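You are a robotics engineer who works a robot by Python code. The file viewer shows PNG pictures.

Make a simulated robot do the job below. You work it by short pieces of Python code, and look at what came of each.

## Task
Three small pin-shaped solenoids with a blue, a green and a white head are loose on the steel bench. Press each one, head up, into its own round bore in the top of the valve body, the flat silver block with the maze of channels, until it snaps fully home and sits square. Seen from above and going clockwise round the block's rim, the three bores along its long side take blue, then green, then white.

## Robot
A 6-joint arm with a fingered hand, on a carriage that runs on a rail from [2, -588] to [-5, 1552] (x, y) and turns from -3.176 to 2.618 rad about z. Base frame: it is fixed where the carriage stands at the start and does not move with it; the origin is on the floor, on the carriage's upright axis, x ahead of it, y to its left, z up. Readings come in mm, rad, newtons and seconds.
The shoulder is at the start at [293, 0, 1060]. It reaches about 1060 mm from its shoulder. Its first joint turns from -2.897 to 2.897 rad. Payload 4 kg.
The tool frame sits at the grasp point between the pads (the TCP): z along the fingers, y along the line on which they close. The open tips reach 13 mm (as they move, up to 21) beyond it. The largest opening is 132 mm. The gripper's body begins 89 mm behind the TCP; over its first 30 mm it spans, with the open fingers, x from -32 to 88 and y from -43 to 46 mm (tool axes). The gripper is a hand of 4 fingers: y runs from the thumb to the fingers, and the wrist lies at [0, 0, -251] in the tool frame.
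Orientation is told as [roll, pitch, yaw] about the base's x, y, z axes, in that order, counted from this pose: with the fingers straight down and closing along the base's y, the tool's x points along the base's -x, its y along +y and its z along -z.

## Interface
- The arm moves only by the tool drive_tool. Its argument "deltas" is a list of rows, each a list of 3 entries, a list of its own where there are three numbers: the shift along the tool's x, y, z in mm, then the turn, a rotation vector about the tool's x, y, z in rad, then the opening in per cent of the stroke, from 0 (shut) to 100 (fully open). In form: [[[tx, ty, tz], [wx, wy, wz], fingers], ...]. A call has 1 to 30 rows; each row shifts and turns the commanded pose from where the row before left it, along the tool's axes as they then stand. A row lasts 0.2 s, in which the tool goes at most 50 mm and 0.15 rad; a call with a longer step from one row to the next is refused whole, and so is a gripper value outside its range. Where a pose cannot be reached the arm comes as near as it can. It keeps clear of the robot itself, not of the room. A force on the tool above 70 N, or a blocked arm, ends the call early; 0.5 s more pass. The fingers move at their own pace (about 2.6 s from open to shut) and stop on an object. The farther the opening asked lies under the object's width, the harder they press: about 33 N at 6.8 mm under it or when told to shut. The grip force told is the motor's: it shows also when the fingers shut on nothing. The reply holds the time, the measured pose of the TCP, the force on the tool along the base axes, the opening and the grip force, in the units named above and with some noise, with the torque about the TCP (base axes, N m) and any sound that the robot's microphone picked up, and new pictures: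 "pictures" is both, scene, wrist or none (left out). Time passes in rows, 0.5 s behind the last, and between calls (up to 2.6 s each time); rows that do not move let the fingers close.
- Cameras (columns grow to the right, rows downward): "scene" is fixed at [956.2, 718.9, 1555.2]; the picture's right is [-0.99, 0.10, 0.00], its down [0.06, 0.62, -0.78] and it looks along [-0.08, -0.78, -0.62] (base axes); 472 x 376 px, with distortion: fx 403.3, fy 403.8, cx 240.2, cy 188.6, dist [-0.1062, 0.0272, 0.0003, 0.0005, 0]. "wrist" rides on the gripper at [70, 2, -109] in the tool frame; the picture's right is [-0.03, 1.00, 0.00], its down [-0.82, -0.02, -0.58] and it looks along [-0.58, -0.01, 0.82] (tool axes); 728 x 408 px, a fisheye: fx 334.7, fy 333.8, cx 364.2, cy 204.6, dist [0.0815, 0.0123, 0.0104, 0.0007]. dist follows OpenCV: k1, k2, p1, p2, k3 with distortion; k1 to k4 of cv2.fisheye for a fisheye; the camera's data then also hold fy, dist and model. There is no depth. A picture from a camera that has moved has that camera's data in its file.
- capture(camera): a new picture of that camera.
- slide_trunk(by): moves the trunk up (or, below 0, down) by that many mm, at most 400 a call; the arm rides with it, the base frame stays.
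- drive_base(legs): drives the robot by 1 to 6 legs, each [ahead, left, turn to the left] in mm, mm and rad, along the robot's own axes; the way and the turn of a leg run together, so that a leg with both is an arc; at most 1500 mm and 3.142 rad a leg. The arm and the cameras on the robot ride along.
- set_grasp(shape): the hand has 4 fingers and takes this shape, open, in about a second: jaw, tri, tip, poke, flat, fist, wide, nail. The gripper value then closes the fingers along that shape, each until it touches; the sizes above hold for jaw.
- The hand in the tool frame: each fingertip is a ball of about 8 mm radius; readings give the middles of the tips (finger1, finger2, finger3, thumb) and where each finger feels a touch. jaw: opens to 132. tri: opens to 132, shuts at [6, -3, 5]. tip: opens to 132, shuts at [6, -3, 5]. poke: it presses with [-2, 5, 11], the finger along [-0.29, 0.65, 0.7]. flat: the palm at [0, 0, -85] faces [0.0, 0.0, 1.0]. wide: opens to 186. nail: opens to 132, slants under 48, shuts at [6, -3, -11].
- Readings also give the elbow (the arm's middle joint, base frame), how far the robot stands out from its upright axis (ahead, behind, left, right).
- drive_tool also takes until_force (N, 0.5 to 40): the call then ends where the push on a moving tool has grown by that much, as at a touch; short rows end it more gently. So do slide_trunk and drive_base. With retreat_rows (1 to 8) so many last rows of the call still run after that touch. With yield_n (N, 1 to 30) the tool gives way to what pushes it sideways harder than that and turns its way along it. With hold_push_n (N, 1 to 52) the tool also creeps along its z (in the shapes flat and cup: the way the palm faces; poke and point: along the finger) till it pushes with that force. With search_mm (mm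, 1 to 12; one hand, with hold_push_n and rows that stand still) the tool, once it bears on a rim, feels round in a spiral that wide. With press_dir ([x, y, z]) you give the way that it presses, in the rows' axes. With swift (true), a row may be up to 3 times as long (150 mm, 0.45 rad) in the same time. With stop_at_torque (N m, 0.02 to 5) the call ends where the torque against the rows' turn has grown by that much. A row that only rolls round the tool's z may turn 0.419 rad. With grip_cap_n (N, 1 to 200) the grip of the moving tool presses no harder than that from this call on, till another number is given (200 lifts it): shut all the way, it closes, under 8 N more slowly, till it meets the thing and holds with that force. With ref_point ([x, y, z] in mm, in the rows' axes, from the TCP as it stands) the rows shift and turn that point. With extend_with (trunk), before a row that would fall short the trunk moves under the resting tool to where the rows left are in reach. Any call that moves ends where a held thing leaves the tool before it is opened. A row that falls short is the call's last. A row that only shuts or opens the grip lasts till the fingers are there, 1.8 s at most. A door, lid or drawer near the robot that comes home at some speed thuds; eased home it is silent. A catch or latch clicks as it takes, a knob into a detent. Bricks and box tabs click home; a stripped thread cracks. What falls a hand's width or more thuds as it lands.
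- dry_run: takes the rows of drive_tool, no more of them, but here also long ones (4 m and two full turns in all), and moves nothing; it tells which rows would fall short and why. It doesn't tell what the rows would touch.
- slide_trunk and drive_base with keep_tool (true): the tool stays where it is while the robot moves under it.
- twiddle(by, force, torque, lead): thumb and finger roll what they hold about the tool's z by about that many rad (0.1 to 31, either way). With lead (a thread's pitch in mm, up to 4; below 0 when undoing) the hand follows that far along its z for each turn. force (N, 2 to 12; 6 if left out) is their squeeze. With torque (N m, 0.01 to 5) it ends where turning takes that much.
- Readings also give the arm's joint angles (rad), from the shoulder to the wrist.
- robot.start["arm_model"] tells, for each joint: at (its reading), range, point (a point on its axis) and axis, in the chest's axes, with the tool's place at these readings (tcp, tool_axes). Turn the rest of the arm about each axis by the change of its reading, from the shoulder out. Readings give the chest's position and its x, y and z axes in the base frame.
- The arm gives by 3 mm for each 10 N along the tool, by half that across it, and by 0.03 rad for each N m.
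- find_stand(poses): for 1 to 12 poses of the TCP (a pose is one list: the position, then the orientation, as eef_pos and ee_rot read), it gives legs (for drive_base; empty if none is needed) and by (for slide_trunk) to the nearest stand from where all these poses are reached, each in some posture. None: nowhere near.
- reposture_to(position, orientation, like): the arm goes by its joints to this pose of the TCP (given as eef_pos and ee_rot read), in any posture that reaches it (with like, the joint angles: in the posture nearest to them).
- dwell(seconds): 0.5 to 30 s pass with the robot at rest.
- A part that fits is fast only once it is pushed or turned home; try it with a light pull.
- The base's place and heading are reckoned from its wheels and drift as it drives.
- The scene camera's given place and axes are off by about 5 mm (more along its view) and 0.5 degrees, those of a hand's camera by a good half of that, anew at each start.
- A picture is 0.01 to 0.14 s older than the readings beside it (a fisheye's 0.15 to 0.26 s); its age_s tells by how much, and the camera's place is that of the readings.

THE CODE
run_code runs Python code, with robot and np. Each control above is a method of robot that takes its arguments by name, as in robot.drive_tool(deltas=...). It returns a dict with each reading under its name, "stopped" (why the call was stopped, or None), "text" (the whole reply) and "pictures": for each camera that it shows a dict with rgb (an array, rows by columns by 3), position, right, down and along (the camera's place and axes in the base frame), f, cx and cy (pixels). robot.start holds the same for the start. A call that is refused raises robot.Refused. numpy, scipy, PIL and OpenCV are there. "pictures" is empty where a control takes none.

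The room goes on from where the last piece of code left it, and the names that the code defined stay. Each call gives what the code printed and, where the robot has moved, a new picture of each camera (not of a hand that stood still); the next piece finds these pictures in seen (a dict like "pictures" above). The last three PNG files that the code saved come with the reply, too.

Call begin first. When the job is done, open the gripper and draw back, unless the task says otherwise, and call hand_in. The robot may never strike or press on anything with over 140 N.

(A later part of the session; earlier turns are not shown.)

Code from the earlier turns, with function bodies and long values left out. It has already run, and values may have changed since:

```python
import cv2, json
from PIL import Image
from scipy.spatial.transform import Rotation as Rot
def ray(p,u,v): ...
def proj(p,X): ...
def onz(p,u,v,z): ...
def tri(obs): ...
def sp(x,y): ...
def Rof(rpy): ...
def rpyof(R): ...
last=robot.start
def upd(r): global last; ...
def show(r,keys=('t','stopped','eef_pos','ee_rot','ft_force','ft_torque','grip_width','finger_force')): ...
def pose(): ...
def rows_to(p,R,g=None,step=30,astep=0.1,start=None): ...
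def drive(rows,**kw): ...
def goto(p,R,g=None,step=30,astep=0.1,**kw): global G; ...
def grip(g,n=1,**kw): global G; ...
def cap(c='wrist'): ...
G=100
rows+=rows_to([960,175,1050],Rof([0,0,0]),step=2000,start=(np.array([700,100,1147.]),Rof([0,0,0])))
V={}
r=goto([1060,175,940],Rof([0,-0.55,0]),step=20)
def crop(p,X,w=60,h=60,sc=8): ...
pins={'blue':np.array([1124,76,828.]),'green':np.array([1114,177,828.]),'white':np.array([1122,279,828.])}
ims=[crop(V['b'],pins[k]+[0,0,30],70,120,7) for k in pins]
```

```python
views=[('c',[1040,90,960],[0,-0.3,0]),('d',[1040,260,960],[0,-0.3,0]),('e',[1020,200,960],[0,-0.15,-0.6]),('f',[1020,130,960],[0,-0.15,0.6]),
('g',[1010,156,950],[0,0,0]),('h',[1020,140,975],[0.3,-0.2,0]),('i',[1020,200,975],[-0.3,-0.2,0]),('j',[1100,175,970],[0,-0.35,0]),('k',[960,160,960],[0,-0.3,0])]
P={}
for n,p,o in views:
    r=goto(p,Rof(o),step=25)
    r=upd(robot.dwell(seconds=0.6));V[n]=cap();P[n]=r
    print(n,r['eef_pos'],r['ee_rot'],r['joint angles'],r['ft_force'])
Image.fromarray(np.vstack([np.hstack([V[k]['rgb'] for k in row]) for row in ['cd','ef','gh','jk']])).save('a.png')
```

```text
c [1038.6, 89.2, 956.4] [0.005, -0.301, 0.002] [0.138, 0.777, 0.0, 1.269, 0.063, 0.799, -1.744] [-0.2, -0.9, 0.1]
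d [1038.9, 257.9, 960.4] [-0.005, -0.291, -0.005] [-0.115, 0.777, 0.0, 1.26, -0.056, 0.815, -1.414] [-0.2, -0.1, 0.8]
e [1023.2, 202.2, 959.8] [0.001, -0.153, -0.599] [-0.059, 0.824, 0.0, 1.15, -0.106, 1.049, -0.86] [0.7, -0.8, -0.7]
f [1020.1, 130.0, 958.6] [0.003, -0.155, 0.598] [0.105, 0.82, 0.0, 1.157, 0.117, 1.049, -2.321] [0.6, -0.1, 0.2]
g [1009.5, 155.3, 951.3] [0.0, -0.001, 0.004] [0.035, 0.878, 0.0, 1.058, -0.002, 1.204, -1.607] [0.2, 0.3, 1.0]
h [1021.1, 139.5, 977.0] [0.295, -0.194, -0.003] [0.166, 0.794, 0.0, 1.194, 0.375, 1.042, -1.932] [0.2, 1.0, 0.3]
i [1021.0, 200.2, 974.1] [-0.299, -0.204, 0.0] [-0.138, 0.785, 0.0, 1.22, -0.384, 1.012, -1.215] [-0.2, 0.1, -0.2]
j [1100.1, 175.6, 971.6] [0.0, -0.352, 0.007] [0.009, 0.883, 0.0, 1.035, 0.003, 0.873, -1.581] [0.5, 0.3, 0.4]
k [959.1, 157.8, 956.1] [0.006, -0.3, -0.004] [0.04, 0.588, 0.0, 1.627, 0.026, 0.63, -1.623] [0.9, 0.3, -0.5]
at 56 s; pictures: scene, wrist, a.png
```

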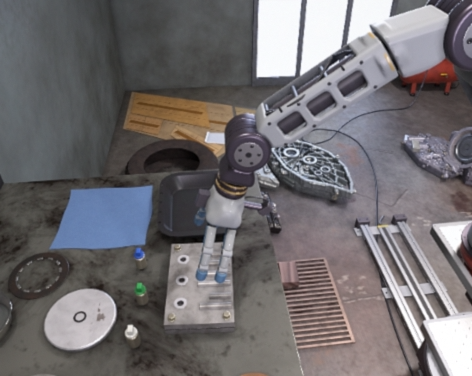

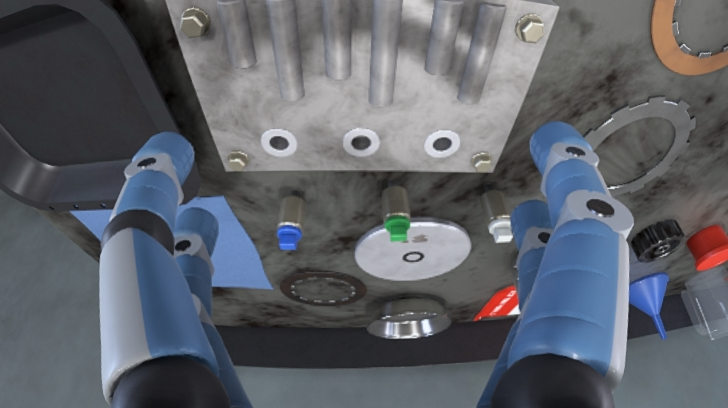

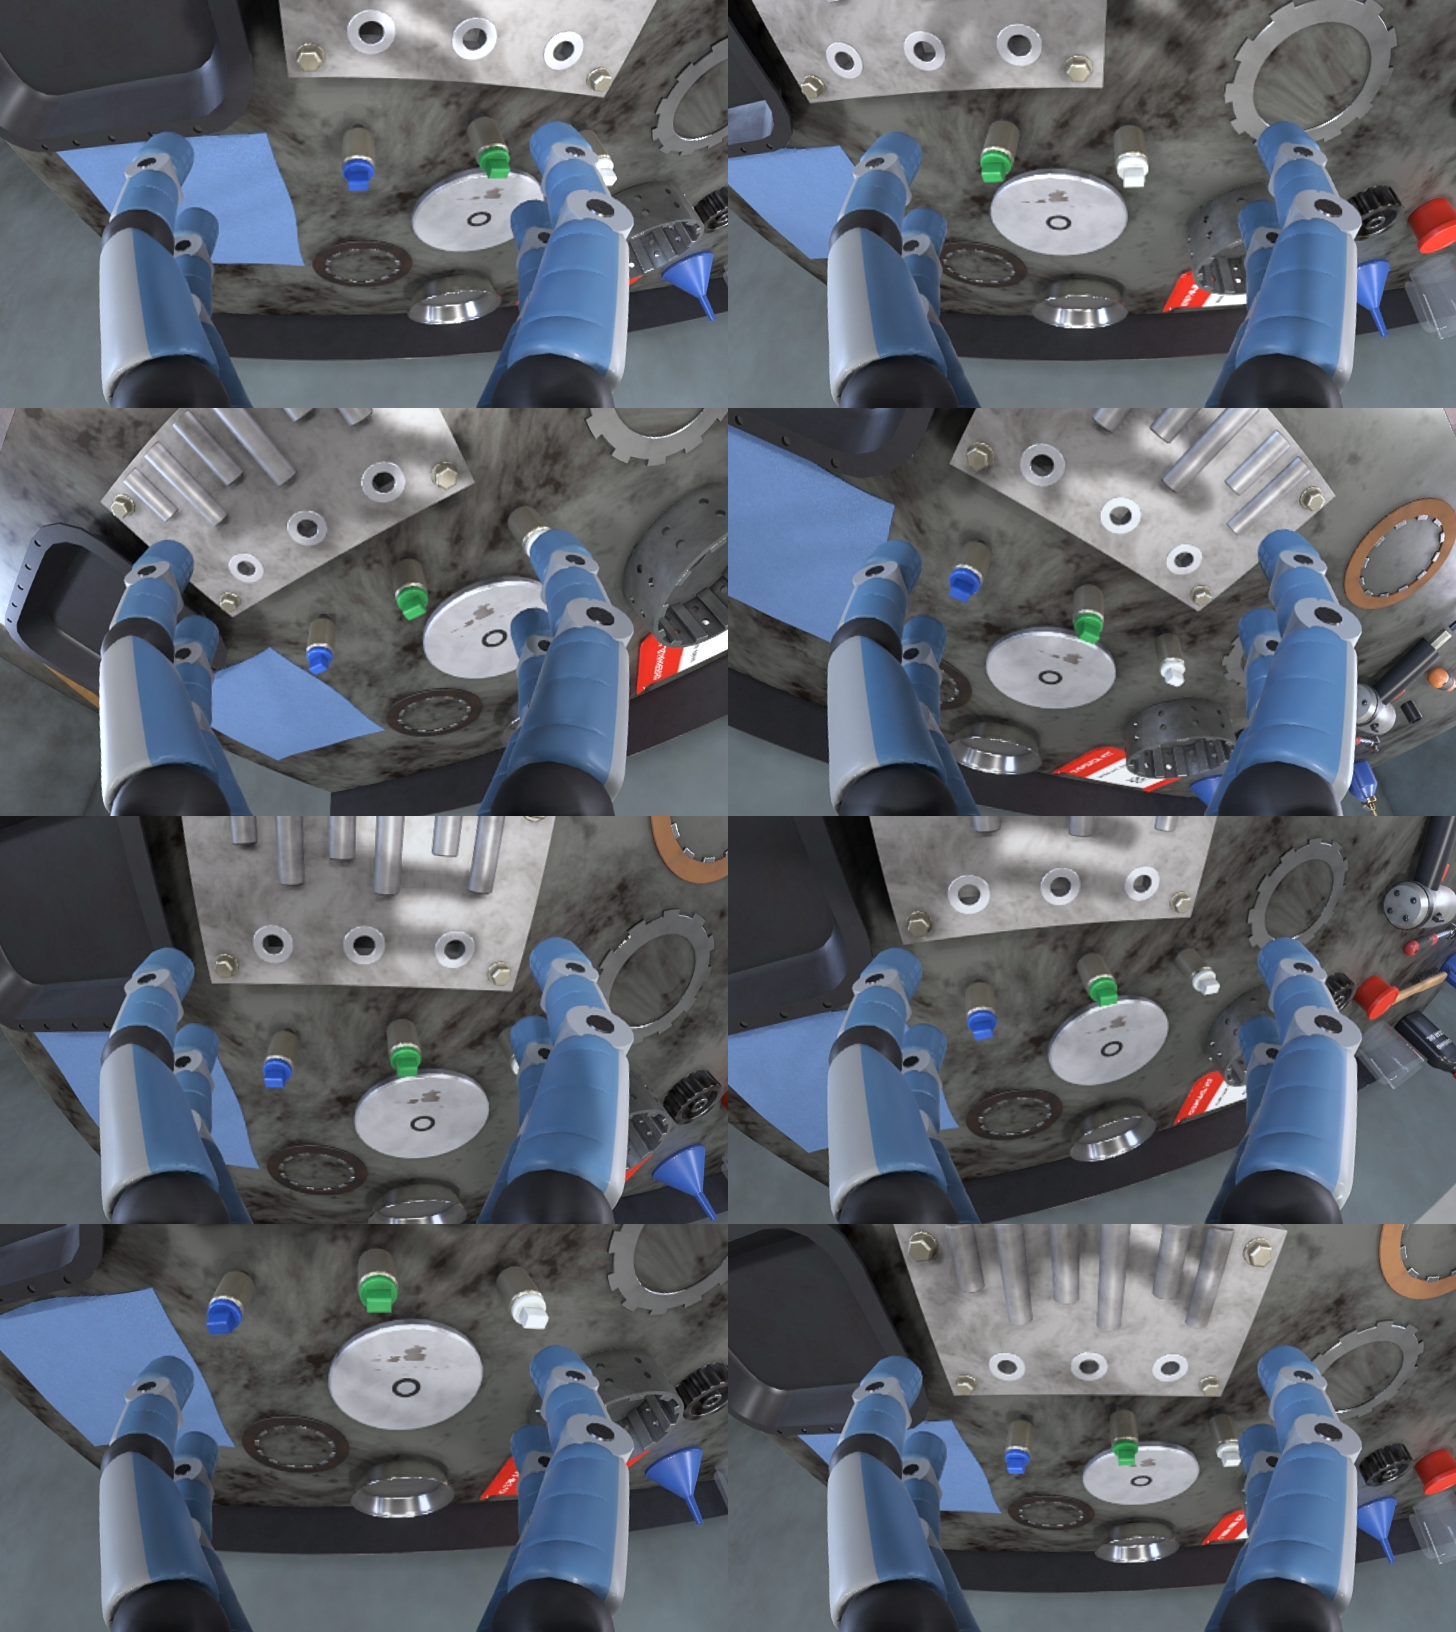

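```python
from scipy.optimize import least_squares
fm=np.zeros((408,728),np.uint8)
cv2.fillPoly(fm,[np.array([[92,408],[92,230],[130,140],[170,122],[202,145],[195,200],[226,210],[222,300],[262,408]]),np.array([[468,408],[508,300],[502,205],[532,190],[520,130],[560,112],[606,140],[642,205],[634,408]])],255)
def ortho(p,z,x0=880,x1=1300,y0=-60,y1=420,res=0.5):
    xs=np.arange(x0,x1,res);ys=np.arange(y0,y1,res)
    Y,X=np.meshgrid(ys,xs)
    uv=proj(p,np.stack([X.ravel(),Y.ravel(),np.full(X.size,z)],1)).reshape(X.shape+(2,)).astype(np.float32)
    im=cv2.remap(p['rgb'],uv[...,0],uv[...,1],cv2.INTER_CUBIC)
    ok=cv2.remap(255-fm,uv[...,0],uv[...,1],cv2.INTER_NEAREST)
    return im,ok,uv
names=list(V)
tracks=[]
for z,inblock in [(828,False),(865,True)]:
    O={n:ortho(V[n],z) for n in names}
    gr={n:cv2.cvtColor(O[n][0],cv2.COLOR_RGB2GRAY).astype(np.float32) for n in names}
    for ref in ['g','j','c','d','a']:
        m=cv2.erode(O[ref][1],np.ones((61,61),np.uint8))
        blk=np.zeros_like(m);blk[(915-880)*2:(1062-880)*2,(45+60)*2:(272+60)*2]=255
        m=m&(blk if inblock else 255-cv2.dilate(blk,np.ones((61,61),np.uint8)))
        pts=cv2.goodFeaturesToTrack(cv2.GaussianBlur(gr[ref],(0,0),1.5),80,0.002,25,mask=m,blockSize=9)
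        if pts is None: continue
        for x,y in pts[:,0].astype(int):
            h=22;sr=14
            if min(x,y)<h+sr or x>=m.shape[1]-h-sr or y>=m.shape[0]-h-sr: continue
            T=gr[ref][y-h:y+h+1,x-h:x+h+1];tr=[]
            for n in names:
                if O[n][1][y-h-4:y+h+5,x-h-4:x+h+5].min()==0: continue
                c=cv2.matchTemplate(gr[n][y-h-sr:y+h+sr+1,x-h-sr:x+h+sr+1],T,cv2.TM_CCOEFF_NORMED)
                _,mx,_,(a,b)=cv2.minMaxLoc(c)
                if mx<0.88 or min(a,b)==0 or max(a,b)==2*sr: continue
                da=0.5*(c[b,a-1]-c[b,a+1])/(c[b,a-1]-2*c[b,a]+c[b,a+1]);db=0.5*(c[b-1,a]-c[b+1,a])/(c[b-1,a]-2*c[b,a]+c[b+1,a])
                X=[880+(y+b-sr+db)*0.5,-60+(x+a-sr+da)*0.5,z]
                tr.append((n,proj(V[n],X)[0]))
            if len(tr)>=5: tracks.append((z,tr))
print(len(tracks),sum(len(t[1]) for t in tracks),sum(t[0]==865 for t in tracks))
def corr(p,m):
    q=dict(p);C=np.stack([p['right'],p['down'],p['along']],1)
    q['position']=np.array(p['position'])+C@m[:3]
    C2=C@Rot.from_rotvec(m[3:6]).as_matrix()
    q['right'],q['down'],q['along']=C2.T
    return q
# camera-frame rays
obs=[]
for i,(z,tr) in enumerate(tracks):
    for n,uv in tr:
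        o,d=ray(V[n],*uv);C=np.stack([V[n]['right'],V[n]['down'],V[n]['along']],1);obs.append((i,names.index(n),np.linalg.solve(C,d)))
oi=np.array([o[0] for o in obs]);oc=np.array([o[1] for o in obs]);od=np.array([o[2] for o in obs])
def solve(m,pv=None,wt=None):
    Q=[corr(V[n],m) for n in names]
    if pv is not None: Q=[corr(q,pv[j]) for j,q in enumerate(Q)]
    Cs=np.array([np.stack([q['right'],q['down'],q['along']],1) for q in Q]);Os=np.array([q['position'] for q in Q])
    D=np.einsum('nij,nj->ni',Cs[oc],od);D/=np.linalg.norm(D,axis=1)[:,None];Oo=Os[oc]
    M=np.eye(3)-D[:,:,None]*D[:,None,:]
    A=np.zeros((len(tracks),3,3));b=np.zeros((len(tracks),3));w=np.ones(len(oi)) if wt is None else wt
    np.add.at(A,oi,M*w[:,None,None]);np.add.at(b,oi,np.einsum('nij,nj->ni',M,Oo)*w[:,None])
    X=np.linalg.solve(A,b[...,None])[...,0]
    e=X[oi]-Oo;res=np.einsum('nij,nj->ni',M,e)/np.linalg.norm(e,axis=1)[:,None]*335
    return X,res
X,res=solve(np.zeros(6));print('before',np.median(np.linalg.norm(res,axis=1)))
f=least_squares(lambda m:np.r_[solve(m)[1].ravel(),m[:3]/3,m[3:]/0.005],np.zeros(6),loss='soft_l1',f_scale=0.4,x_scale=[1,1,1,.003,.003,.003])
X,res=solve(f.x);print('after',np.median(np.linalg.norm(res,axis=1)),f.x[:3],f.x[3:]*1000)
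for j,n in enumerate(names): print(n,(oc==j).sum(),np.median(np.linalg.norm(res[oc==j],axis=1)).round(2))
zz=np.array([t[0] for t in tracks])
print(np.percentile(X[zz==828,2],[10,25,50,75,90]),np.percentile(X[zz==865,2],[10,25,50,75,90]))
```

```text
314 2435 103
before 1.134149127979459
after 0.7538723536888591 [ 0.68 -2.09 -0.19] [3.35 4.42 7.02]
a 279 0.8
b 195 1.77
c 208 0.41
d 228 0.47
e 195 0.45
f 220 0.58
g 232 0.83
h 245 0.57
i 238 1.02
j 165 0.52
k 230 0.97
[819.28 820.07 822.25 830.38 832.26] [853.62 854.46 855.2  857.01 860.81]
at 56 s; pictures: none, as the robot has not moved
```

```python
def match(names,VV,planes,refs):
  tracks=[]
  for z,inblock in planes:
    O={n:ortho(VV[n],z) for n in names}
    gr={n:cv2.cvtColor(O[n][0],cv2.COLOR_RGB2GRAY).astype(np.float32) for n in names}
    for n in names: gr[n]=cv2.GaussianBlur(gr[n],(0,0),1.0)-cv2.GaussianBlur(gr[n],(0,0),12)
    for ref in refs:
        m=cv2.erode(O[ref][1],np.ones((61,61),np.uint8))
        blk=np.zeros_like(m);blk[(915-880)*2:(1062-880)*2,(45+60)*2:(272+60)*2]=255
        m=m&(blk if inblock else 255-cv2.dilate(blk,np.ones((61,61),np.uint8)))
        pts=cv2.goodFeaturesToTrack(gr[ref],100,0.001,25,mask=m,blockSize=9)
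        if pts is None: continue
        for x,y in pts[:,0].astype(int):
            h=22;sr=14
            if min(x,y)<h+sr or x>=m.shape[1]-h-sr or y>=m.shape[0]-h-sr: continue
            T=gr[ref][y-h:y+h+1,x-h:x+h+1];tr=[]
            for n in names:
                if O[n][1][y-h-4:y+h+5,x-h-4:x+h+5].min()==0: continue
                c=cv2.matchTemplate(gr[n][y-h-sr:y+h+sr+1,x-h-sr:x+h+sr+1],T,cv2.TM_CCOEFF_NORMED)
                _,mx,_,(a,b)=cv2.minMaxLoc(c)
                if mx<0.9 or min(a,b)==0 or max(a,b)==2*sr: continue
                da=0.5*(c[b,a-1]-c[b,a+1])/(c[b,a-1]-2*c[b,a]+c[b,a+1]);db=0.5*(c[b-1,a]-c[b+1,a])/(c[b-1,a]-2*c[b,a]+c[b+1,a])
                X=[880+(y+b-sr+db)*0.5,-60+(x+a-sr+da)*0.5,z]
                tr.append((n,proj(VV[n],X)[0]))
            if len(tr)>=5: tracks.append((z,tr))
  return tracks
m0=f.x.copy()
tracks=match(names,{n:corr(V[n],m0) for n in names},[(820,False),(855,True)],['g','j','c','d','a','e','f'])
obs=[]
for i,(z,tr) in enumerate(tracks):
    for n,uv in tr:
        o,d=ray(V[n],*uv);C=np.stack([V[n]['right'],V[n]['down'],V[n]['along']],1);obs.append((i,names.index(n),np.linalg.solve(C,d)))
oi=np.array([o[0] for o in obs]);oc=np.array([o[1] for o in obs]);od=np.array([o[2] for o in obs])
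N=len(names)
def fun(x):
    pv=x[6:].reshape(N,6)
    return np.r_[solve(x[:6],pv)[1].ravel()/0.3,x[:3]/3,x[3:6]/0.005,pv[:,:3].ravel()/0.4,pv[:,3:].ravel()/0.0015]
f=least_squares(fun,np.r_[m0,np.zeros(6*N)],loss='soft_l1',f_scale=1.5,x_scale=[1,1,1,.003,.003,.003]*(N+1))
m1=f.x[:6];pv=f.x[6:].reshape(N,6)
X,res=solve(m1,pv);print(len(tracks),'after',np.median(np.linalg.norm(res,axis=1)),m1[:3],m1[3:]*1000)
for j,n in enumerate(names): print(n,(oc==j).sum(),np.median(np.linalg.norm(res[oc==j],axis=1)).round(2),pv[j,:3],pv[j,3:]*1000)
zz=np.array([t[0] for t in tracks])
print(np.percentile(X[zz==820,2],[10,25,50,75,90]),np.percentile(X[zz==855,2],[10,25,50,75,90]))
for z in (820,855):
    Y=X[(zz==z)&(abs(X[:,2]-z)<3)];print(np.linalg.lstsq(np.c_[Y[:,0]-1050,Y[:,1]-160,np.ones(len(Y))],Y[:,2],rcond=None)[0]*[1000,1000,1])
```

```text
493 after 0.18057118678681205 [-0.15 -2.7  -0.72] [-0.18  5.53 -2.17]
a 453 0.17 [-1.18 -1.21  0.06] [ 0.01  0.09 -0.76]
b 234 0.19 [-0.9   0.06  0.15] [ 0.73 -0.31  0.13]
c 313 0.16 [0.2  0.64 0.27] [-0.52 -0.79 -0.55]
d 350 0.18 [ 0.03 -0.24 -0.85] [2.01 1.26 0.12]
e 336 0.19 [ 0.44  0.05 -0.32] [-1.59 -1.38 -0.8 ]
f 351 0.2 [ 0.08 -0.42  0.66] [ 1.81  0.57 -0.  ]
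g 375 0.21 [-0.11  0.65  1.22] [-0.02 -1.27 -0.6 ]
h 372 0.17 [ 0.15 -0.01 -0.87] [-0.58  0.49  0.82]
i 380 0.21 [-0.18  0.82  0.09] [-0.12 -0.43 -0.41]
j 234 0.15 [ 0.38 -0.23 -0.05] [-0.34  1.28  2.59]
k 316 0.16 [ 0.19 -0.2  -0.24] [-0.84  0.87  0.1 ]
[820.06 820.73 822.16 829.99 832.64] [854.02 854.91 855.51 855.86 856.29]
[ -1.57  -3.81 821.2 ]
[-14.03  -1.84 855.03]
at 56 s; pictures: none, as the robot has not moved
```

```python
VC={n:corr(corr(V[n],m1),pv[j]) for j,n in enumerate(names)}
def fitcircle(pts):
    pts=np.array(pts)
    for it in range(4):
        a=np.linalg.lstsq(np.c_[2*pts,np.ones(len(pts))],(pts**2).sum(1),rcond=None)[0];c=a[:2];r=np.sqrt(a[2]+c@c)
        e=abs(np.linalg.norm(pts-c,axis=1)-r);pts=pts[e<max(0.1,2.5*np.median(e))]
    return c,r,np.median(e)
def samp(p,Xs,ch=None):
    sh=Xs.shape[:-1];uv=proj(p,Xs.reshape(-1,3)).astype(np.float32).reshape(sh+(2,))
    return cv2.remap(p['rgb'].astype(np.float32),uv[...,0],uv[...,1],cv2.INTER_CUBIC,borderValue=0)
def borefit(p,c,z,r0=4,r1=10):
    c=np.array(c,float)
    for it in range(3):
        th=np.linspace(0,2*np.pi,72,endpoint=False);rr=np.arange(r0,r1,0.05)
        Xs=np.stack([c[0]+np.cos(th)[:,None]*rr,c[1]+np.sin(th)[:,None]*rr,np.full((72,len(rr)),z)],-1)
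        I=samp(p,Xs).mean(-1);g=np.gradient(cv2.GaussianBlur(I,(0,0),6,sigmaY=0.1),axis=1);k=g.argmax(1)
        c,r,e=fitcircle(Xs[np.arange(72),k,:2])
    return c,r,e
ims=[ortho(VC[n],855.5,990,1080,40,280,0.2)[0] for n in 'gck']
Image.fromarray(np.vstack(ims)).save('a.png')
B={}
for bn,c in [('b1',(1024,90)),('b2',(1026,150)),('b3',(1028,210))]:
    ob=[]
    for n in 'acdefghik':
        cc,r,e=borefit(VC[n],c,855.5,3,11);cc,r,e=borefit(VC[n],cc,855.5,5,9);print(bn,n,cc,round(r,2),round(e,2))
        if e<0.2 and 6<r<8: ob.append((VC[n],*proj(VC[n],[*cc,855.5])[0]))
    if len(ob)>1: B[bn]=tri(ob)[0];print(bn,tri(ob))
```

```text
b1 a [1026.29   87.85] 7.56 0.54
b1 c [1023.13   87.34] 7.02 0.91
b1 d [1025.57   87.04] 7.49 0.9
b1 e [1025.88   86.72] 7.62 0.86
b1 f [1024.08   88.06] 7.9 0.25
b1 g [1022.73   89.03] 6.97 1.16
b1 h [1024.    85.7] 7.37 1.17
b1 i [1025.09   86.43] 7.42 0.85
b1 k [1025.62   86.92] 7.51 0.84
b2 a [1029.86  148.78] 7.34 0.87
b2 c [1022.73  156.15] 7.14 0.03
b2 d [1025.29  151.23] 6.84 1.17
b2 e [1030.61  151.85] 7.52 0.62
b2 f [1025.51  148.49] 7.29 0.88
b2 g [1023.31  148.26] 7.09 0.93
b2 h [1022.94  151.7 ] 7.04 1.28
b2 i [1026.02  149.62] 6.91 1.27
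b2 k [1025.11  152.62] 6.94 1.11
b3 a [1030.19  207.79] 7.01 0.92
b3 c [1026.53  209.52] 7.62 0.75
b3 d [1025.91  210.62] 6.9 0.94
b3 e [1025.76  216.27] 7.01 0.09
b3 f [1026.78  212.09] 7.0 1.12
b3 g [1025.62  216.13] 7.07 0.09
b3 h [1027.51  208.57] 6.97 1.09
b3 i [1025.56  216.5 ] 7.01 0.05
b3 k [1027.18  207.49] 7.4 0.67
b3 (array([1025.86,  216.31,  854.99]), [0.1, 0.0, 0.2])
at 56 s; pictures: a.png
```

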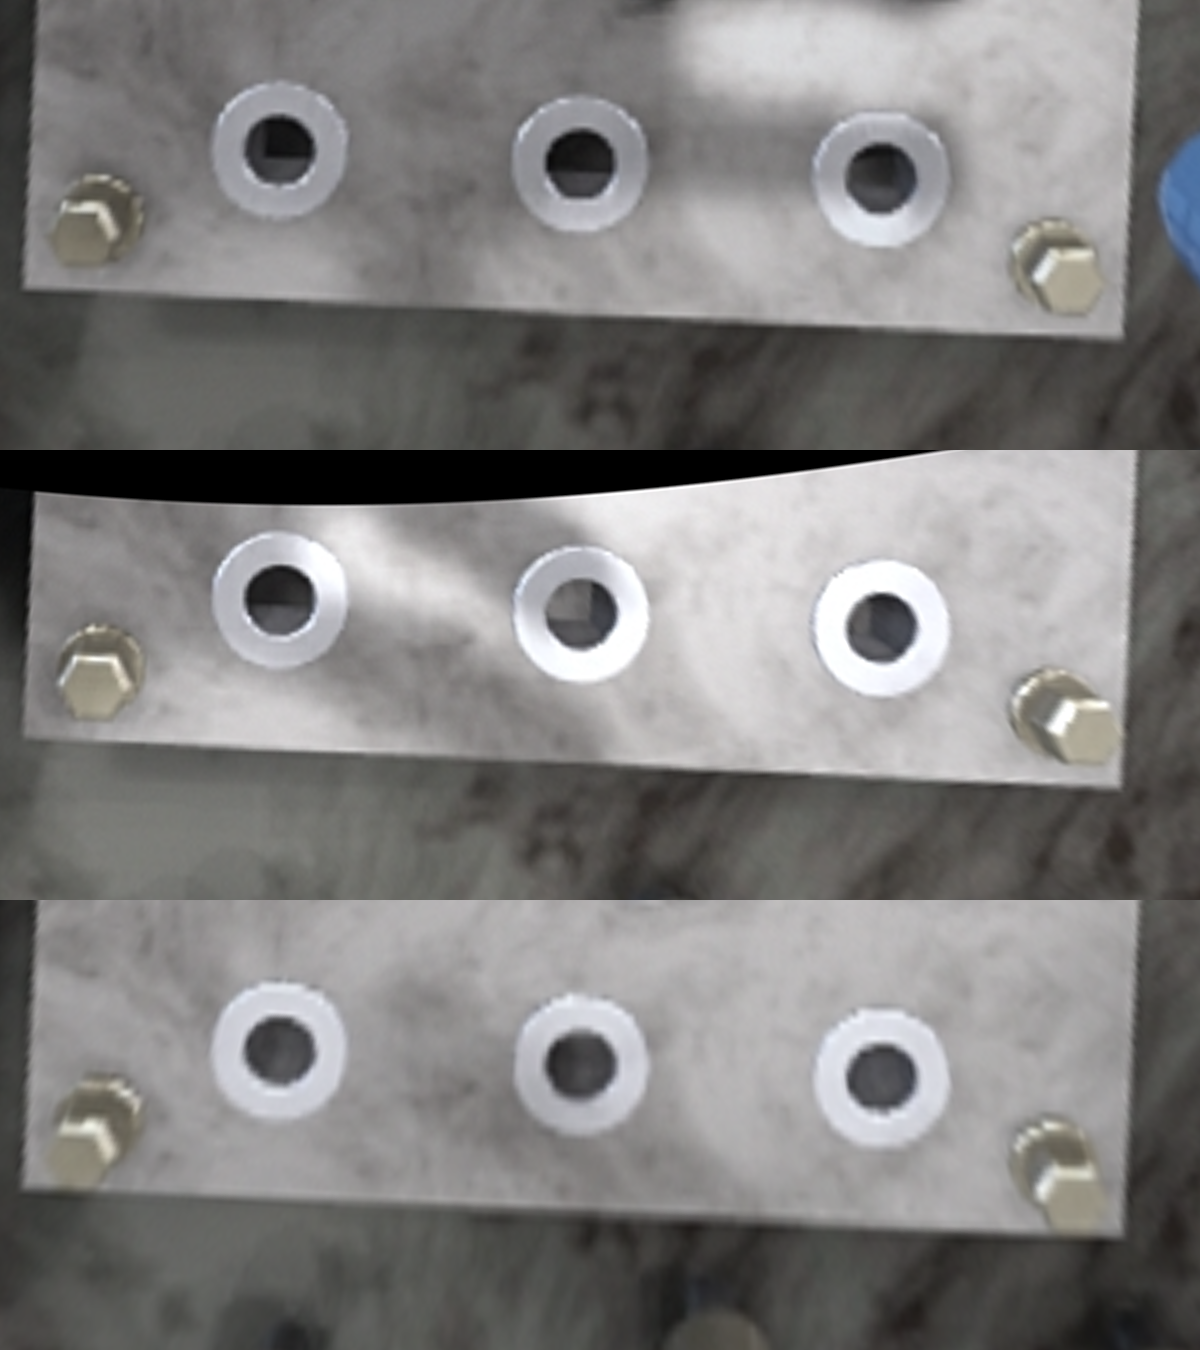

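```python
for bn,c in [('b1',(1020,96)),('b2',(1022.8,156.1)),('b3',(1025.6,216.3))]:
    ob=[]
    for n in 'acdefghik':
        cc,r,e=borefit(VC[n],c,855.5,5,9)
        if e<0.2 and 6<r<8: ob.append((VC[n],*proj(VC[n],[*cc,855.5])[0]))
    B[bn]=tri(ob)[0];print(bn,tri(ob))
# side view of pins: resample on a vertical plane through the pin facing the camera
def side(p,c,z0=812,z1=905,w=20,res=0.1):
    d=np.array(c[:2])-p['position'][:2];d/=np.linalg.norm(d);t=np.array([d[1],-d[0]])
    zs=np.arange(z1,z0,-res);ss=np.arange(-w,w,res)
    Xs=np.stack(np.broadcast_arrays(c[0]+ss[None]*t[0],c[1]+ss[None]*t[1],zs[:,None]),-1)
    return np.clip(samp(p,Xs),0,255).astype(np.uint8)
def colmask(rgb,k):
    r,g,b=[rgb[...,i].astype(int) for i in range(3)]
    if k=='blue': return (b-r>70)&(b-g>55)
    if k=='green': return (g-r>35)&(g-b>25)
    return (r>175)&(g>175)&(b>175)
for k in pins:
    ob=[]
    for n in 'abcdefghijk':
        u,v=proj(VC[n],pins[k]+[0,0,50])[0]
        if fm[int(v),max(0,int(u)-22):int(u)+22].max()>0: continue
        m=colmask(V[n]['rgb'],k).astype(np.uint8);mm=np.zeros_like(m);cv2.circle(mm,(int(u),int(v)),32,1,-1)
        nl,lab,st,ce=cv2.connectedComponentsWithStats(m&mm)
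        if nl<2: continue
        j=1+st[1:,4].argmax();ob.append((VC[n],*ce[j]))
    X_,e=tri(ob);print(k,X_,e);pins[k]=np.array([X_[0],X_[1],820.5])
ims=[side(VC[n],pins[k]) for n,k in [('b','blue'),('b','green'),('k','green'),('d','white')]]
im=np.hstack(ims)
for z in range(820,905,10): cv2.line(im,(0,(905-z)*10),(im.shape[1],(905-z)*10),(255,255,0),1);cv2.putText(im,str(z),(0,(905-z)*10),0,0.6,(255,255,0))
for i in range(4): cv2.line(im,(200+400*i,0),(200+400*i,930),(255,0,0),1)
Image.fromarray(im).save('a.png')
```

```text
b1 (array([1019.78,   95.97,  855.8 ]), [0.1, 0.1, 0.1, 0.1, 0.0, 0.1, 0.1, 0.0])
b2 (array([1022.67,  156.07,  855.6 ]), [0.2, 0.1, 0.1, 0.0, 0.1, 0.1, 0.0, 0.1, 0.0])
b3 (array([1025.63,  216.27,  855.31]), [0.3, 0.1, 0.1, 0.2, 0.1, 0.1, 0.1, 0.2, 0.0])
blue [1118.76   85.79  874.38] [0.3, 0.4, 0.3, 0.1, 0.3, 0.3, 0.4]
green [1108.27  185.84  873.7 ] [0.5, 0.9, 0.2, 0.2, 0.4, 0.3, 0.3, 0.4, 0.4, 1.2, 0.4]
white [1117.25  286.83  871.18] [0.4, 0.7, 1.1, 2.9, 0.8]
at 56 s; pictures: a.png
```

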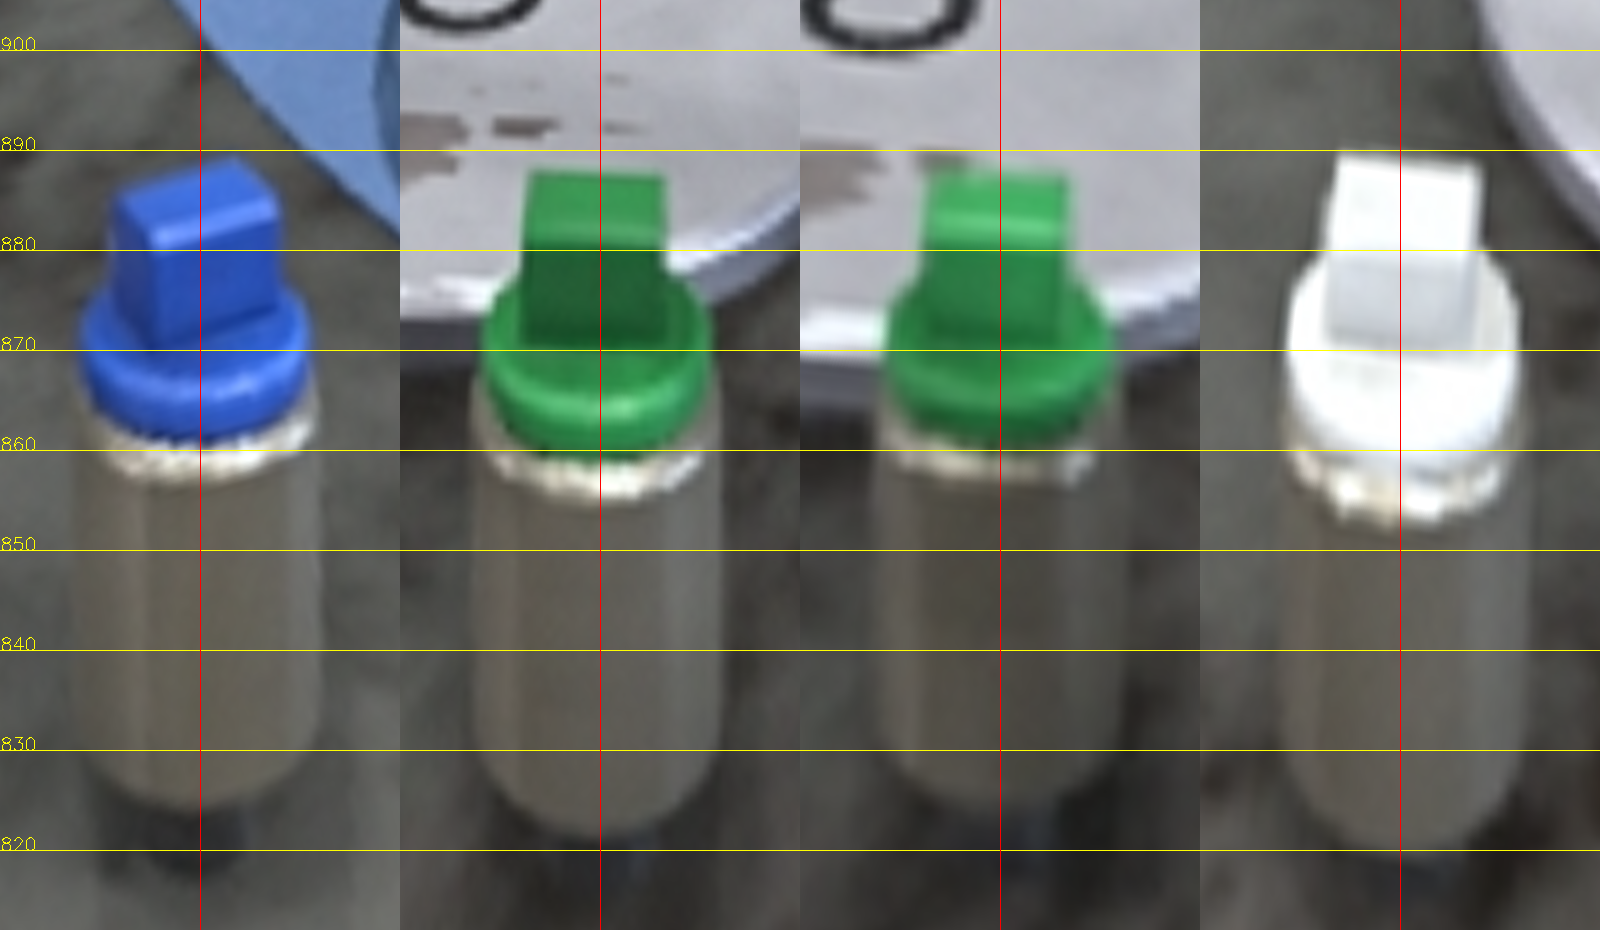

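```python
def camtool(p,r=None):
    r=last if r is None else r
    return np.array(r['eef_pos']),Rof(r['ee_rot'])
r=grip(34,6);r=upd(robot.dwell(seconds=1));show(r)
ft=np.mean([robot.dwell(seconds=0.5)['fingertips'] for i in range(6)],0);print(ft)
w=corr(cap(),m1);p0,Rc=pose()
print('cam in tool',Rc.T@(w['position']-p0))
def sphere_outline(p,c,rad,n=60):
    d=c-p['position'];L=np.linalg.norm(d);d/=L;a=np.cross(d,[0.3,0.1,1]);a/=np.linalg.norm(a);b=np.cross(d,a)
    th=np.linspace(0,2*np.pi,n);rr=rad*np.sqrt(1-(rad/L)**2)
    return proj(p,c-d*rad**2/L+rr*(np.cos(th)[:,None]*a+np.sin(th)[:,None]*b))
def overlay(p,curves,box,sc,cols=None):
    u0,v0,u1,v1=box
    im=cv2.resize(np.ascontiguousarray(p['rgb'][v0:v1,u0:u1]),None,fx=sc,fy=sc,interpolation=cv2.INTER_CUBIC)
    for i,c in enumerate(curves):
        q=((c-[u0,v0]+0.5)*sc-0.5)*16
        cv2.polylines(im,[q.astype(np.int32)],False,(255,0,0) if cols is None else cols[i],1,cv2.LINE_AA,4)
    return im
Image.fromarray(overlay(w,[sphere_outline(w,p0+Rc@t,8) for t in ft],(184,90,544,290),4)).save('a.png')
# finger outline on the tool plane x=18
ys=np.arange(-90,90,0.15);zs=np.arange(-70,25,0.15)
Xs=p0+np.stack(np.broadcast_arrays(18+0*ys[None],ys[None],zs[:,None]),-1)@Rc.T
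im=np.clip(samp(w,Xs),0,255).astype(np.uint8)
for y in range(-80,90,10): cv2.line(im,(int((y+90)/.15),0),(int((y+90)/.15),2000),(255,255,0),1);cv2.putText(im,str(y),(int((y+90)/.15),15),0,0.5,(255,0,0))
for z in range(-60,25,10): cv2.line(im,(0,int((z+70)/.15)),(2000,int((z+70)/.15)),(255,255,0),1);cv2.putText(im,str(z),(0,int((z+70)/.15)),0,0.5,(255,0,0))
Image.fromarray(im).save('b.png')
```

```text
{'t': 59.6, 'stopped': None, 'eef_pos': [959.2, 157.8, 956.2], 'ee_rot': [0.006, -0.3, -0.004], 'ft_force': [0.5, 0.0, 0.1], 'ft_torque': [0.01, -0.01, -0.01], 'grip_width': 44.4, 'finger_force': 0.2}
[[ 18.2  29.7   6.2]
 [-17.6  29.8   4.9]
 [-18.  -30.2   5.9]
 [ 18.3 -29.7   4.7]]
cam in tool [  70.8     1.69 -108.25]
at 63 s; pictures: scene, wrist, a.png, b.png
```

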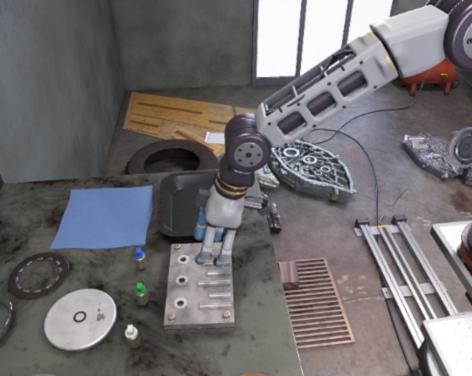

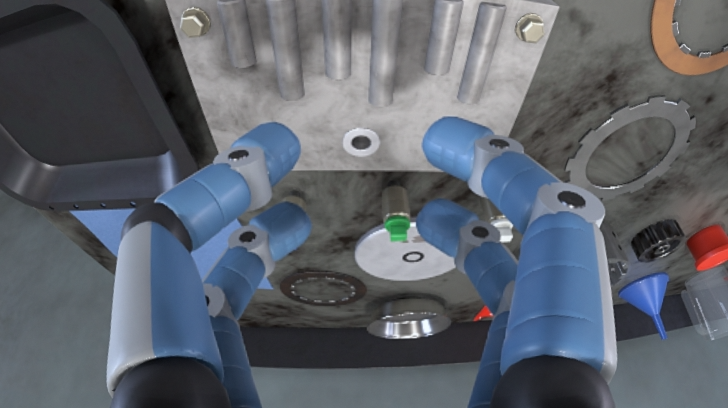

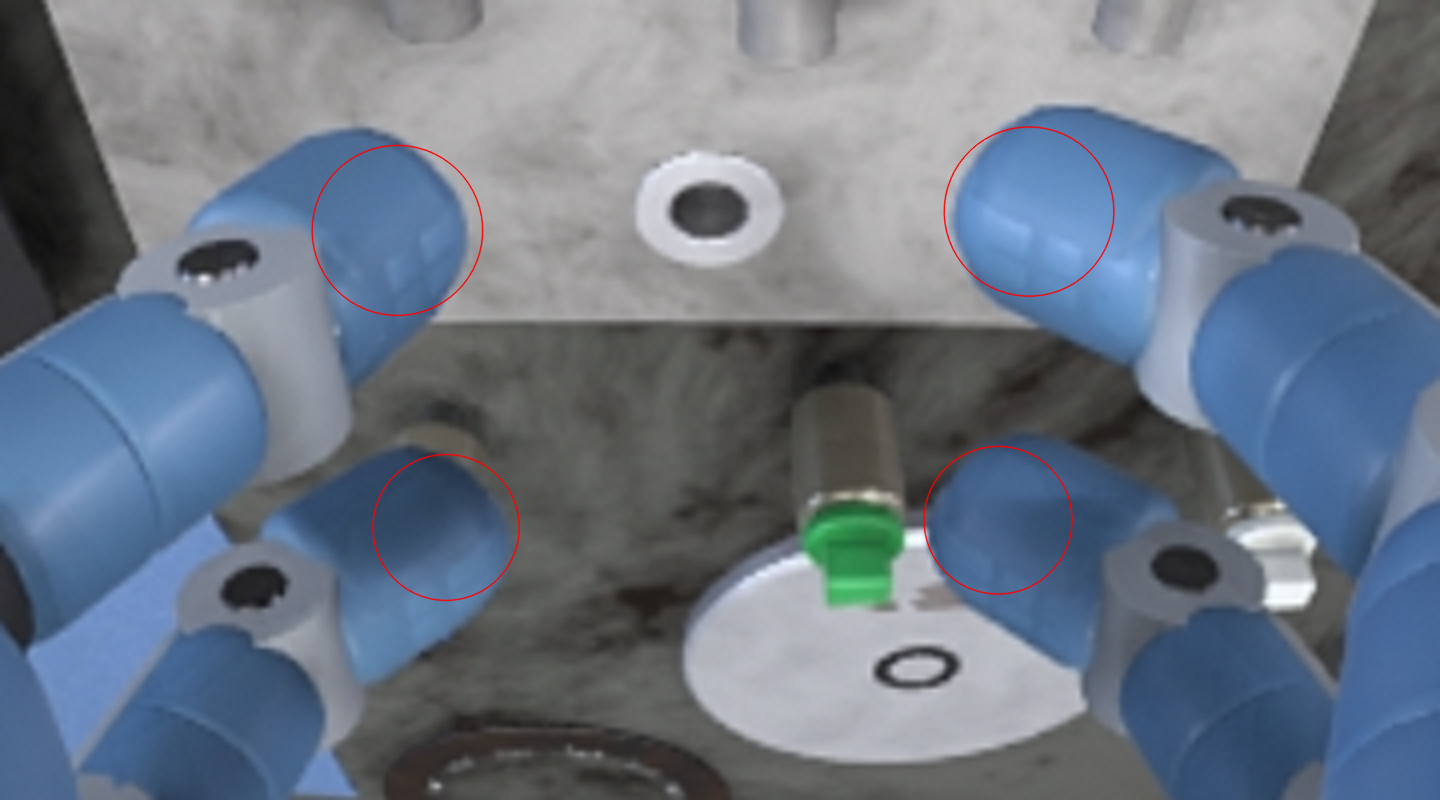

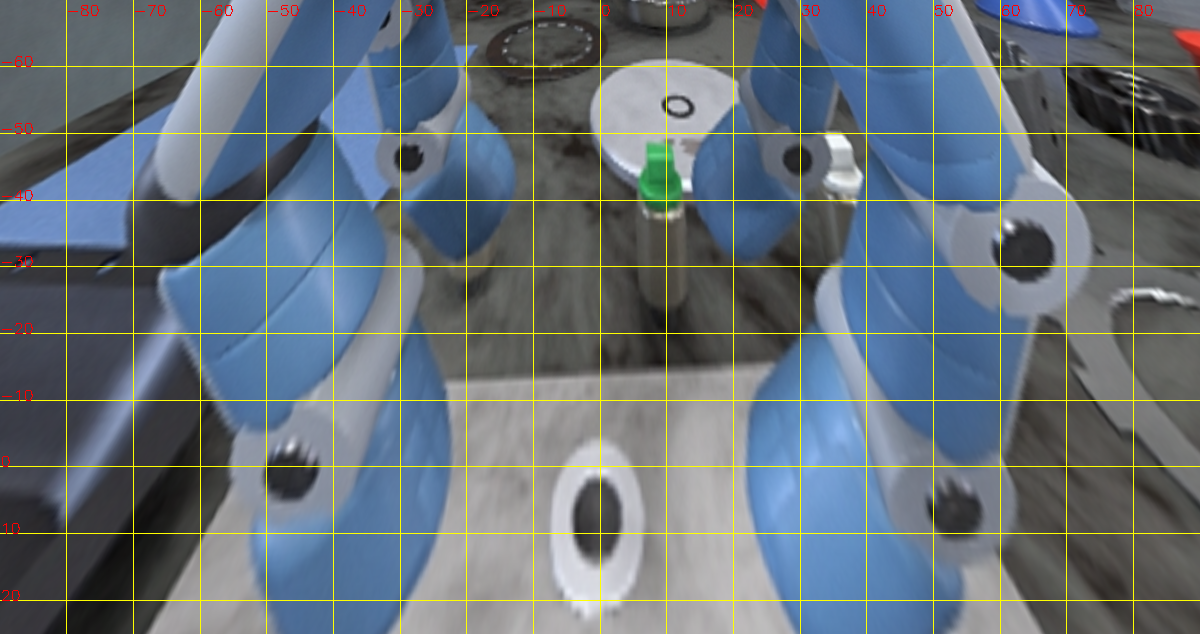

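```python
def score(rgb,k):
    r,g,b=rgb[...,0],rgb[...,1],rgb[...,2]
    if k=='blue': return b-(r+g)/2
    if k=='green': return g-(r+b)/2
    return rgb.mean(-1)
for k in pins:
    c=pins[k].copy();A=[];b=[]
    for n in 'abcdefghijk':
        p=VC[n];u,v=proj(p,c+[0,0,50])[0]
        if fm[int(v),max(0,int(u)-22):int(u)+22].max()>0: continue
        d=c[:2]-p['position'][:2];d/=np.linalg.norm(d);t=np.array([d[1],-d[0]])
        ss=np.arange(-18,18,0.05);zs=np.arange(869,872.5,0.25)
        Xs=np.stack(np.broadcast_arrays(c[0]+ss[None]*t[0],c[1]+ss[None]*t[1],zs[:,None]),-1)
        I=score(samp(p,Xs),k).mean(0);g=np.gradient(cv2.GaussianBlur(I[None],(0,0),6)[0])
        L=ss[np.where(ss<-9,g,-9).argmax()];R_=ss[np.where(ss>9,g,9).argmin()]
        print(k,n,round(np.degrees(np.arctan2(d[1],d[0]))),round(R_-L,2),round((L+R_)/2,2))
        if abs(R_-L-22.9)<0.9: A.append(t);b.append((L+R_)/2)
    dx=np.linalg.lstsq(np.array(A),np.array(b),rcond=None)[0];print(k,dx,np.array(A)@dx-b);pins[k][:2]+=dx
print(pins)
```

```text
blue a -24 22.75 -0.22
blue b -28 22.7 -0.5
blue c -2 23.1 -0.1
blue e -45 23.05 -0.47
blue f 1 22.95 0.03
blue g -22 22.95 -0.27
blue h -8 23.0 0.0
blue i -38 22.75 -0.62
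blue j -37 22.95 -0.52
blue k -16 22.75 -0.22
blue [ 0.84 -0.01] [-0.1   0.12  0.08 -0.11 -0.   -0.03 -0.1   0.11  0.03  0.  ]
green a 2 23.45 -0.32
green b 3 22.85 -0.32
green c 29 22.85 -0.02
green d -24 23.05 -0.52
green e -23 22.85 -0.57
green f 33 22.55 0.18
green g 9 23.0 0.0
green h 23 23.15 0.13
green i -15 22.9 -0.65
green j 4 22.8 -0.15
green k 6 23.1 -0.2
green [0.79 0.3 ] [ 0.06  0.07  0.15 -0.07 -0.01 -0.   -0.16 -0.09  0.15 -0.09 -0.01]
white a 27 23.0 0.6
white d 8 23.05 0.23
white f 50 23.05 0.73
white h 43 23.05 0.83
white j 42 23.15 0.83
white [ 0.99 -0.12] [-0.03  0.04  0.12 -0.05 -0.07]
{'blue': array([1119.6 ,   85.78,  820.5 ]), 'green': array([1109.06,  186.14,  820.5 ]), 'white': array([1118.24,  286.7 ,  820.5 ])}
at 63 s; pictures: none, as the robot has not moved
```

```python
PIN=np.array([18,0,5.])
def tcp_for(pt,R,off=None): return np.array(pt,float)-R@(PIN if off is None else off)
def perr(p,R):
    p0,Rc=pose();return np.array(p)-p0,Rot.from_matrix(R@Rc.T).as_rotvec()
def settle(p,R,tol=0.35,atol=0.003,n=5,v=False,**kw):
    for i in range(n):
        e,a=perr(p,R)
        if v: print(' err',e,a*1000)
        if np.linalg.norm(e)<tol and np.linalg.norm(a)<atol: break
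        r=goto(p,R,**kw)
        if r['stopped']: break
    return perr(p,R)
RG=Rof([0,-0.35,0])
gp=pins['blue']+[0,0,40.5]
print(robot.dry_run(deltas=rows_to(tcp_for(gp+[0,0,55],RG),RG)+rows_to(tcp_for(gp,RG),RG,start=(tcp_for(gp+[0,0,55],RG),RG)))['text'])
r=goto(tcp_for(gp+[0,0,70],RG),RG,step=20);show(r)
r=goto(tcp_for(gp+[0,0,45],RG),RG,step=10);show(r)
print(settle(tcp_for(gp+[0,0,45],RG),RG,v=True));print(last['joint angles'])
def circ(c,r,ax=(0,0,1),n=48):
    ax=np.array(ax,float);a=np.cross(ax,[0,1,0]);a/=np.linalg.norm(a);b=np.cross(ax,a);th=np.linspace(0,2*np.pi,n)
    return np.array(c)+r*(np.cos(th)[:,None]*a+np.sin(th)[:,None]*b)
def pincurves(p,base,ax=(0,0,1)):
    ax=np.array(ax,float);base=np.array(base,float)
    return [proj(p,circ(base+ax*h,r,ax)) for h,r in [(0,6),(14,12.5),(46.5,12.5),(52,11.5)]]+[proj(p,[base,base+ax*64])]
def look(t=0.6):
    upd(robot.dwell(seconds=t));return corr(cap(),m1)
w=look()
Image.fromarray(overlay(w,pincurves(w,pins['blue']),(264,40,464,260),4)).save('a.png')
```

```text
every row is in reach
fingertips at the last pose, as now bent (base frame): [[1118.0, 118.0, 863.0], [1152.0, 118.0, 875.0], [1152.0, 58.0, 875.0], [1118.0, 58.0, 863.0]]
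{'t': 65.1, 'stopped': None, 'eef_pos': [1131.2, 87.9, 944.8], 'ee_rot': [-0.006, -0.343, -0.001], 'ft_force': [0.4, -0.1, 0.1], 'ft_torque': [-0.02, 0.0, 0.02], 'grip_width': 44.4, 'finger_force': 0.0}
{'t': 66.1, 'stopped': None, 'eef_pos': [1136.4, 84.2, 916.9], 'ee_rot': [0.004, -0.355, -0.003], 'ft_force': [-0.1, -0.7, 0.6], 'ft_torque': [-0.01, 0.02, 0.02], 'grip_width': 44.4, 'finger_force': 0.1}
 err [-1.6   1.58 -0.03] [-3.75  5.01  1.62]
 err [-0.7  -1.62  0.87] [-3.75  5.    0.62]
 err [-0.8  -1.52 -1.73] [ 6.58 -5.01  4.38]
 err [2.4  0.58 1.17] [-3.75 -3.02 -9.37]
 err [-2.4  -1.42  1.57] [ 4.69  3.   -0.28]
(array([ 0.5 ,  0.88, -0.83]), array([-0.  ,  0.01, -0.  ]))
[0.129, 1.065, 0.0, 0.817, 0.058, 0.909, -1.721]
at 70 s; pictures: scene, wrist, a.png
```

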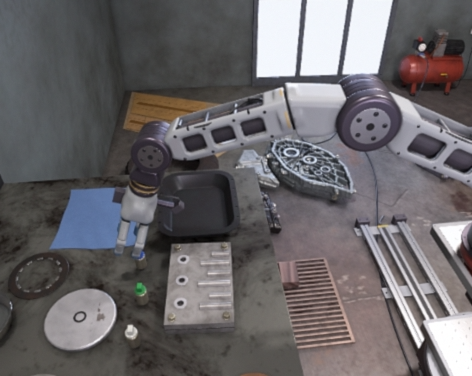

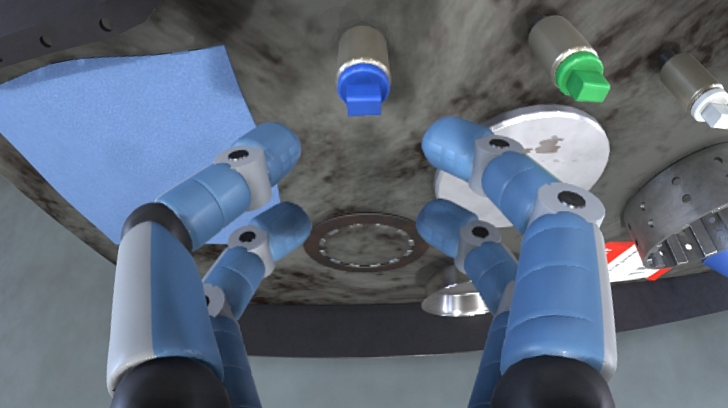

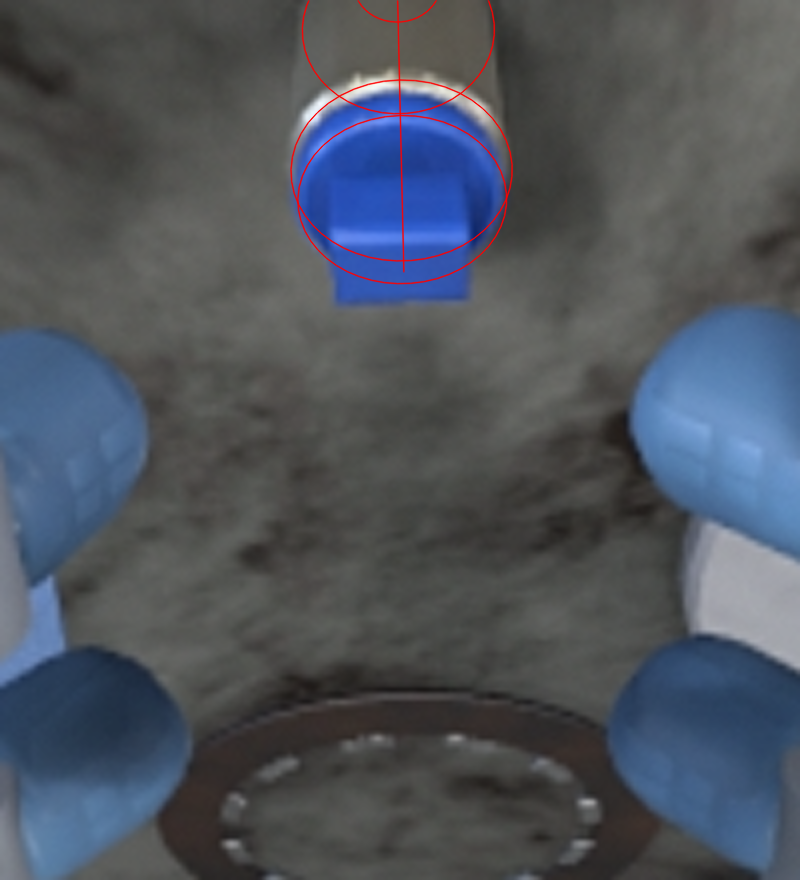

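```python
def shift(d,n=1,g=None,**kw):
    p0,Rc=pose();d=np.array(d,float)
    return drive([[(Rc.T@d/n).tolist(),[0,0,0],G if g is None else g]]*n,**kw)
p00=pose()[0];cum=np.zeros(3)
for d in [[0,0,0],[0,0,0],[0,.5,0],[0,.5,0],[0,.5,0],[0,-.5,0],[0,-.5,0],[0,-.5,0],[.5,0,0],[.5,0,0],[.5,0,0],[-.5,0,0],[-.5,0,0],[-.5,0,0],[0,0,2],[0,0,2],[0,0,-2],[0,0,-2],[0,0,-2]]:
    r=shift(d);cum+=d;print(cum,pose()[0]-p00,r['ee_rot'],r['joint angles'])
```

```text
[0. 0. 0.] [-0.1  0.   0. ] [0.005, -0.355, -0.001] [0.129, 1.065, 0.0, 0.817, 0.058, 0.909, -1.721]
[0. 0. 0.] [-0.1  0.   0. ] [0.005, -0.355, -0.001] [0.129, 1.065, 0.0, 0.817, 0.058, 0.909, -1.721]
[0.  0.5 0. ] [-0.1  0.7  0.6] [0.005, -0.355, -0.001] [0.127, 1.065, 0.0, 0.817, 0.058, 0.909, -1.719]
[0. 1. 0.] [-0.1  0.7  0.6] [0.005, -0.355, -0.001] [0.127, 1.065, 0.0, 0.817, 0.058, 0.909, -1.719]
[0.  1.5 0. ] [0.4 1.3 0.6] [0.005, -0.355, -0.001] [0.126, 1.065, 0.0, 0.817, 0.058, 0.909, -1.719]
[0. 1. 0.] [ 0.7  0.1 -0.2] [0.005, -0.355, -0.001] [0.127, 1.068, 0.0, 0.808, 0.058, 0.915, -1.719]
[0.  0.5 0. ] [ 0.9  0.1 -0.1] [0.005, -0.355, -0.001] [0.127, 1.068, 0.0, 0.808, 0.058, 0.915, -1.719]
[0. 0. 0.] [ 0.4 -0.4 -0.2] [0.005, -0.355, -0.001] [0.127, 1.066, 0.0, 0.813, 0.058, 0.911, -1.721]
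[0.5 0.  0. ] [ 1.7 -1.2 -0.1] [0.004, -0.353, -0.002] [0.129, 1.07, 0.0, 0.805, 0.058, 0.916, -1.721]
[1. 0. 0.] [ 3.  -1.2 -0.2] [0.004, -0.355, -0.003] [0.129, 1.075, 0.0, 0.796, 0.058, 0.92, -1.721]
[1.5 0.  0. ] [ 2.9 -1.2 -0.2] [0.004, -0.355, -0.003] [0.129, 1.075, 0.0, 0.798, 0.058, 0.92, -1.721]
[1. 0. 0.] [ 1.2 -1.7 -1.3] [0.004, -0.355, -0.003] [0.131, 1.072, 0.0, 0.805, 0.058, 0.916, -1.723]
[0.5 0.  0. ] [ 0.9 -2.4  0.3] [0.004, -0.355, -0.003] [0.131, 1.068, 0.0, 0.812, 0.058, 0.911, -1.723]
[0. 0. 0.] [ 0.3 -1.6  0.5] [0.004, -0.355, -0.003] [0.131, 1.063, 0.0, 0.819, 0.059, 0.909, -1.723]
[0. 0. 2.] [-1.9 -1.3  1.9] [0.004, -0.355, -0.003] [0.131, 1.058, 0.0, 0.826, 0.059, 0.908, -1.723]
[0. 0. 4.] [-1.6 -1.5  2.8] [0.004, -0.352, -0.001] [0.131, 1.061, 0.0, 0.815, 0.058, 0.916, -1.723]
[0. 0. 2.] [ 0.4 -0.2  1.6] [0.002, -0.354, -0.001] [0.129, 1.061, 0.0, 0.817, 0.058, 0.913, -1.721]
[0. 0. 0.] [ 0.  -1.3 -0.5] [0.002, -0.354, -0.001] [0.129, 1.063, 0.0, 0.819, 0.058, 0.909, -1.721]
[ 0.  0. -2.] [ 0.  -0.2 -1. ] [0.002, -0.354, -0.001] [0.129, 1.065, 0.0, 0.82, 0.058, 0.904, -1.723]
at 79 s; pictures: scene, wrist
```

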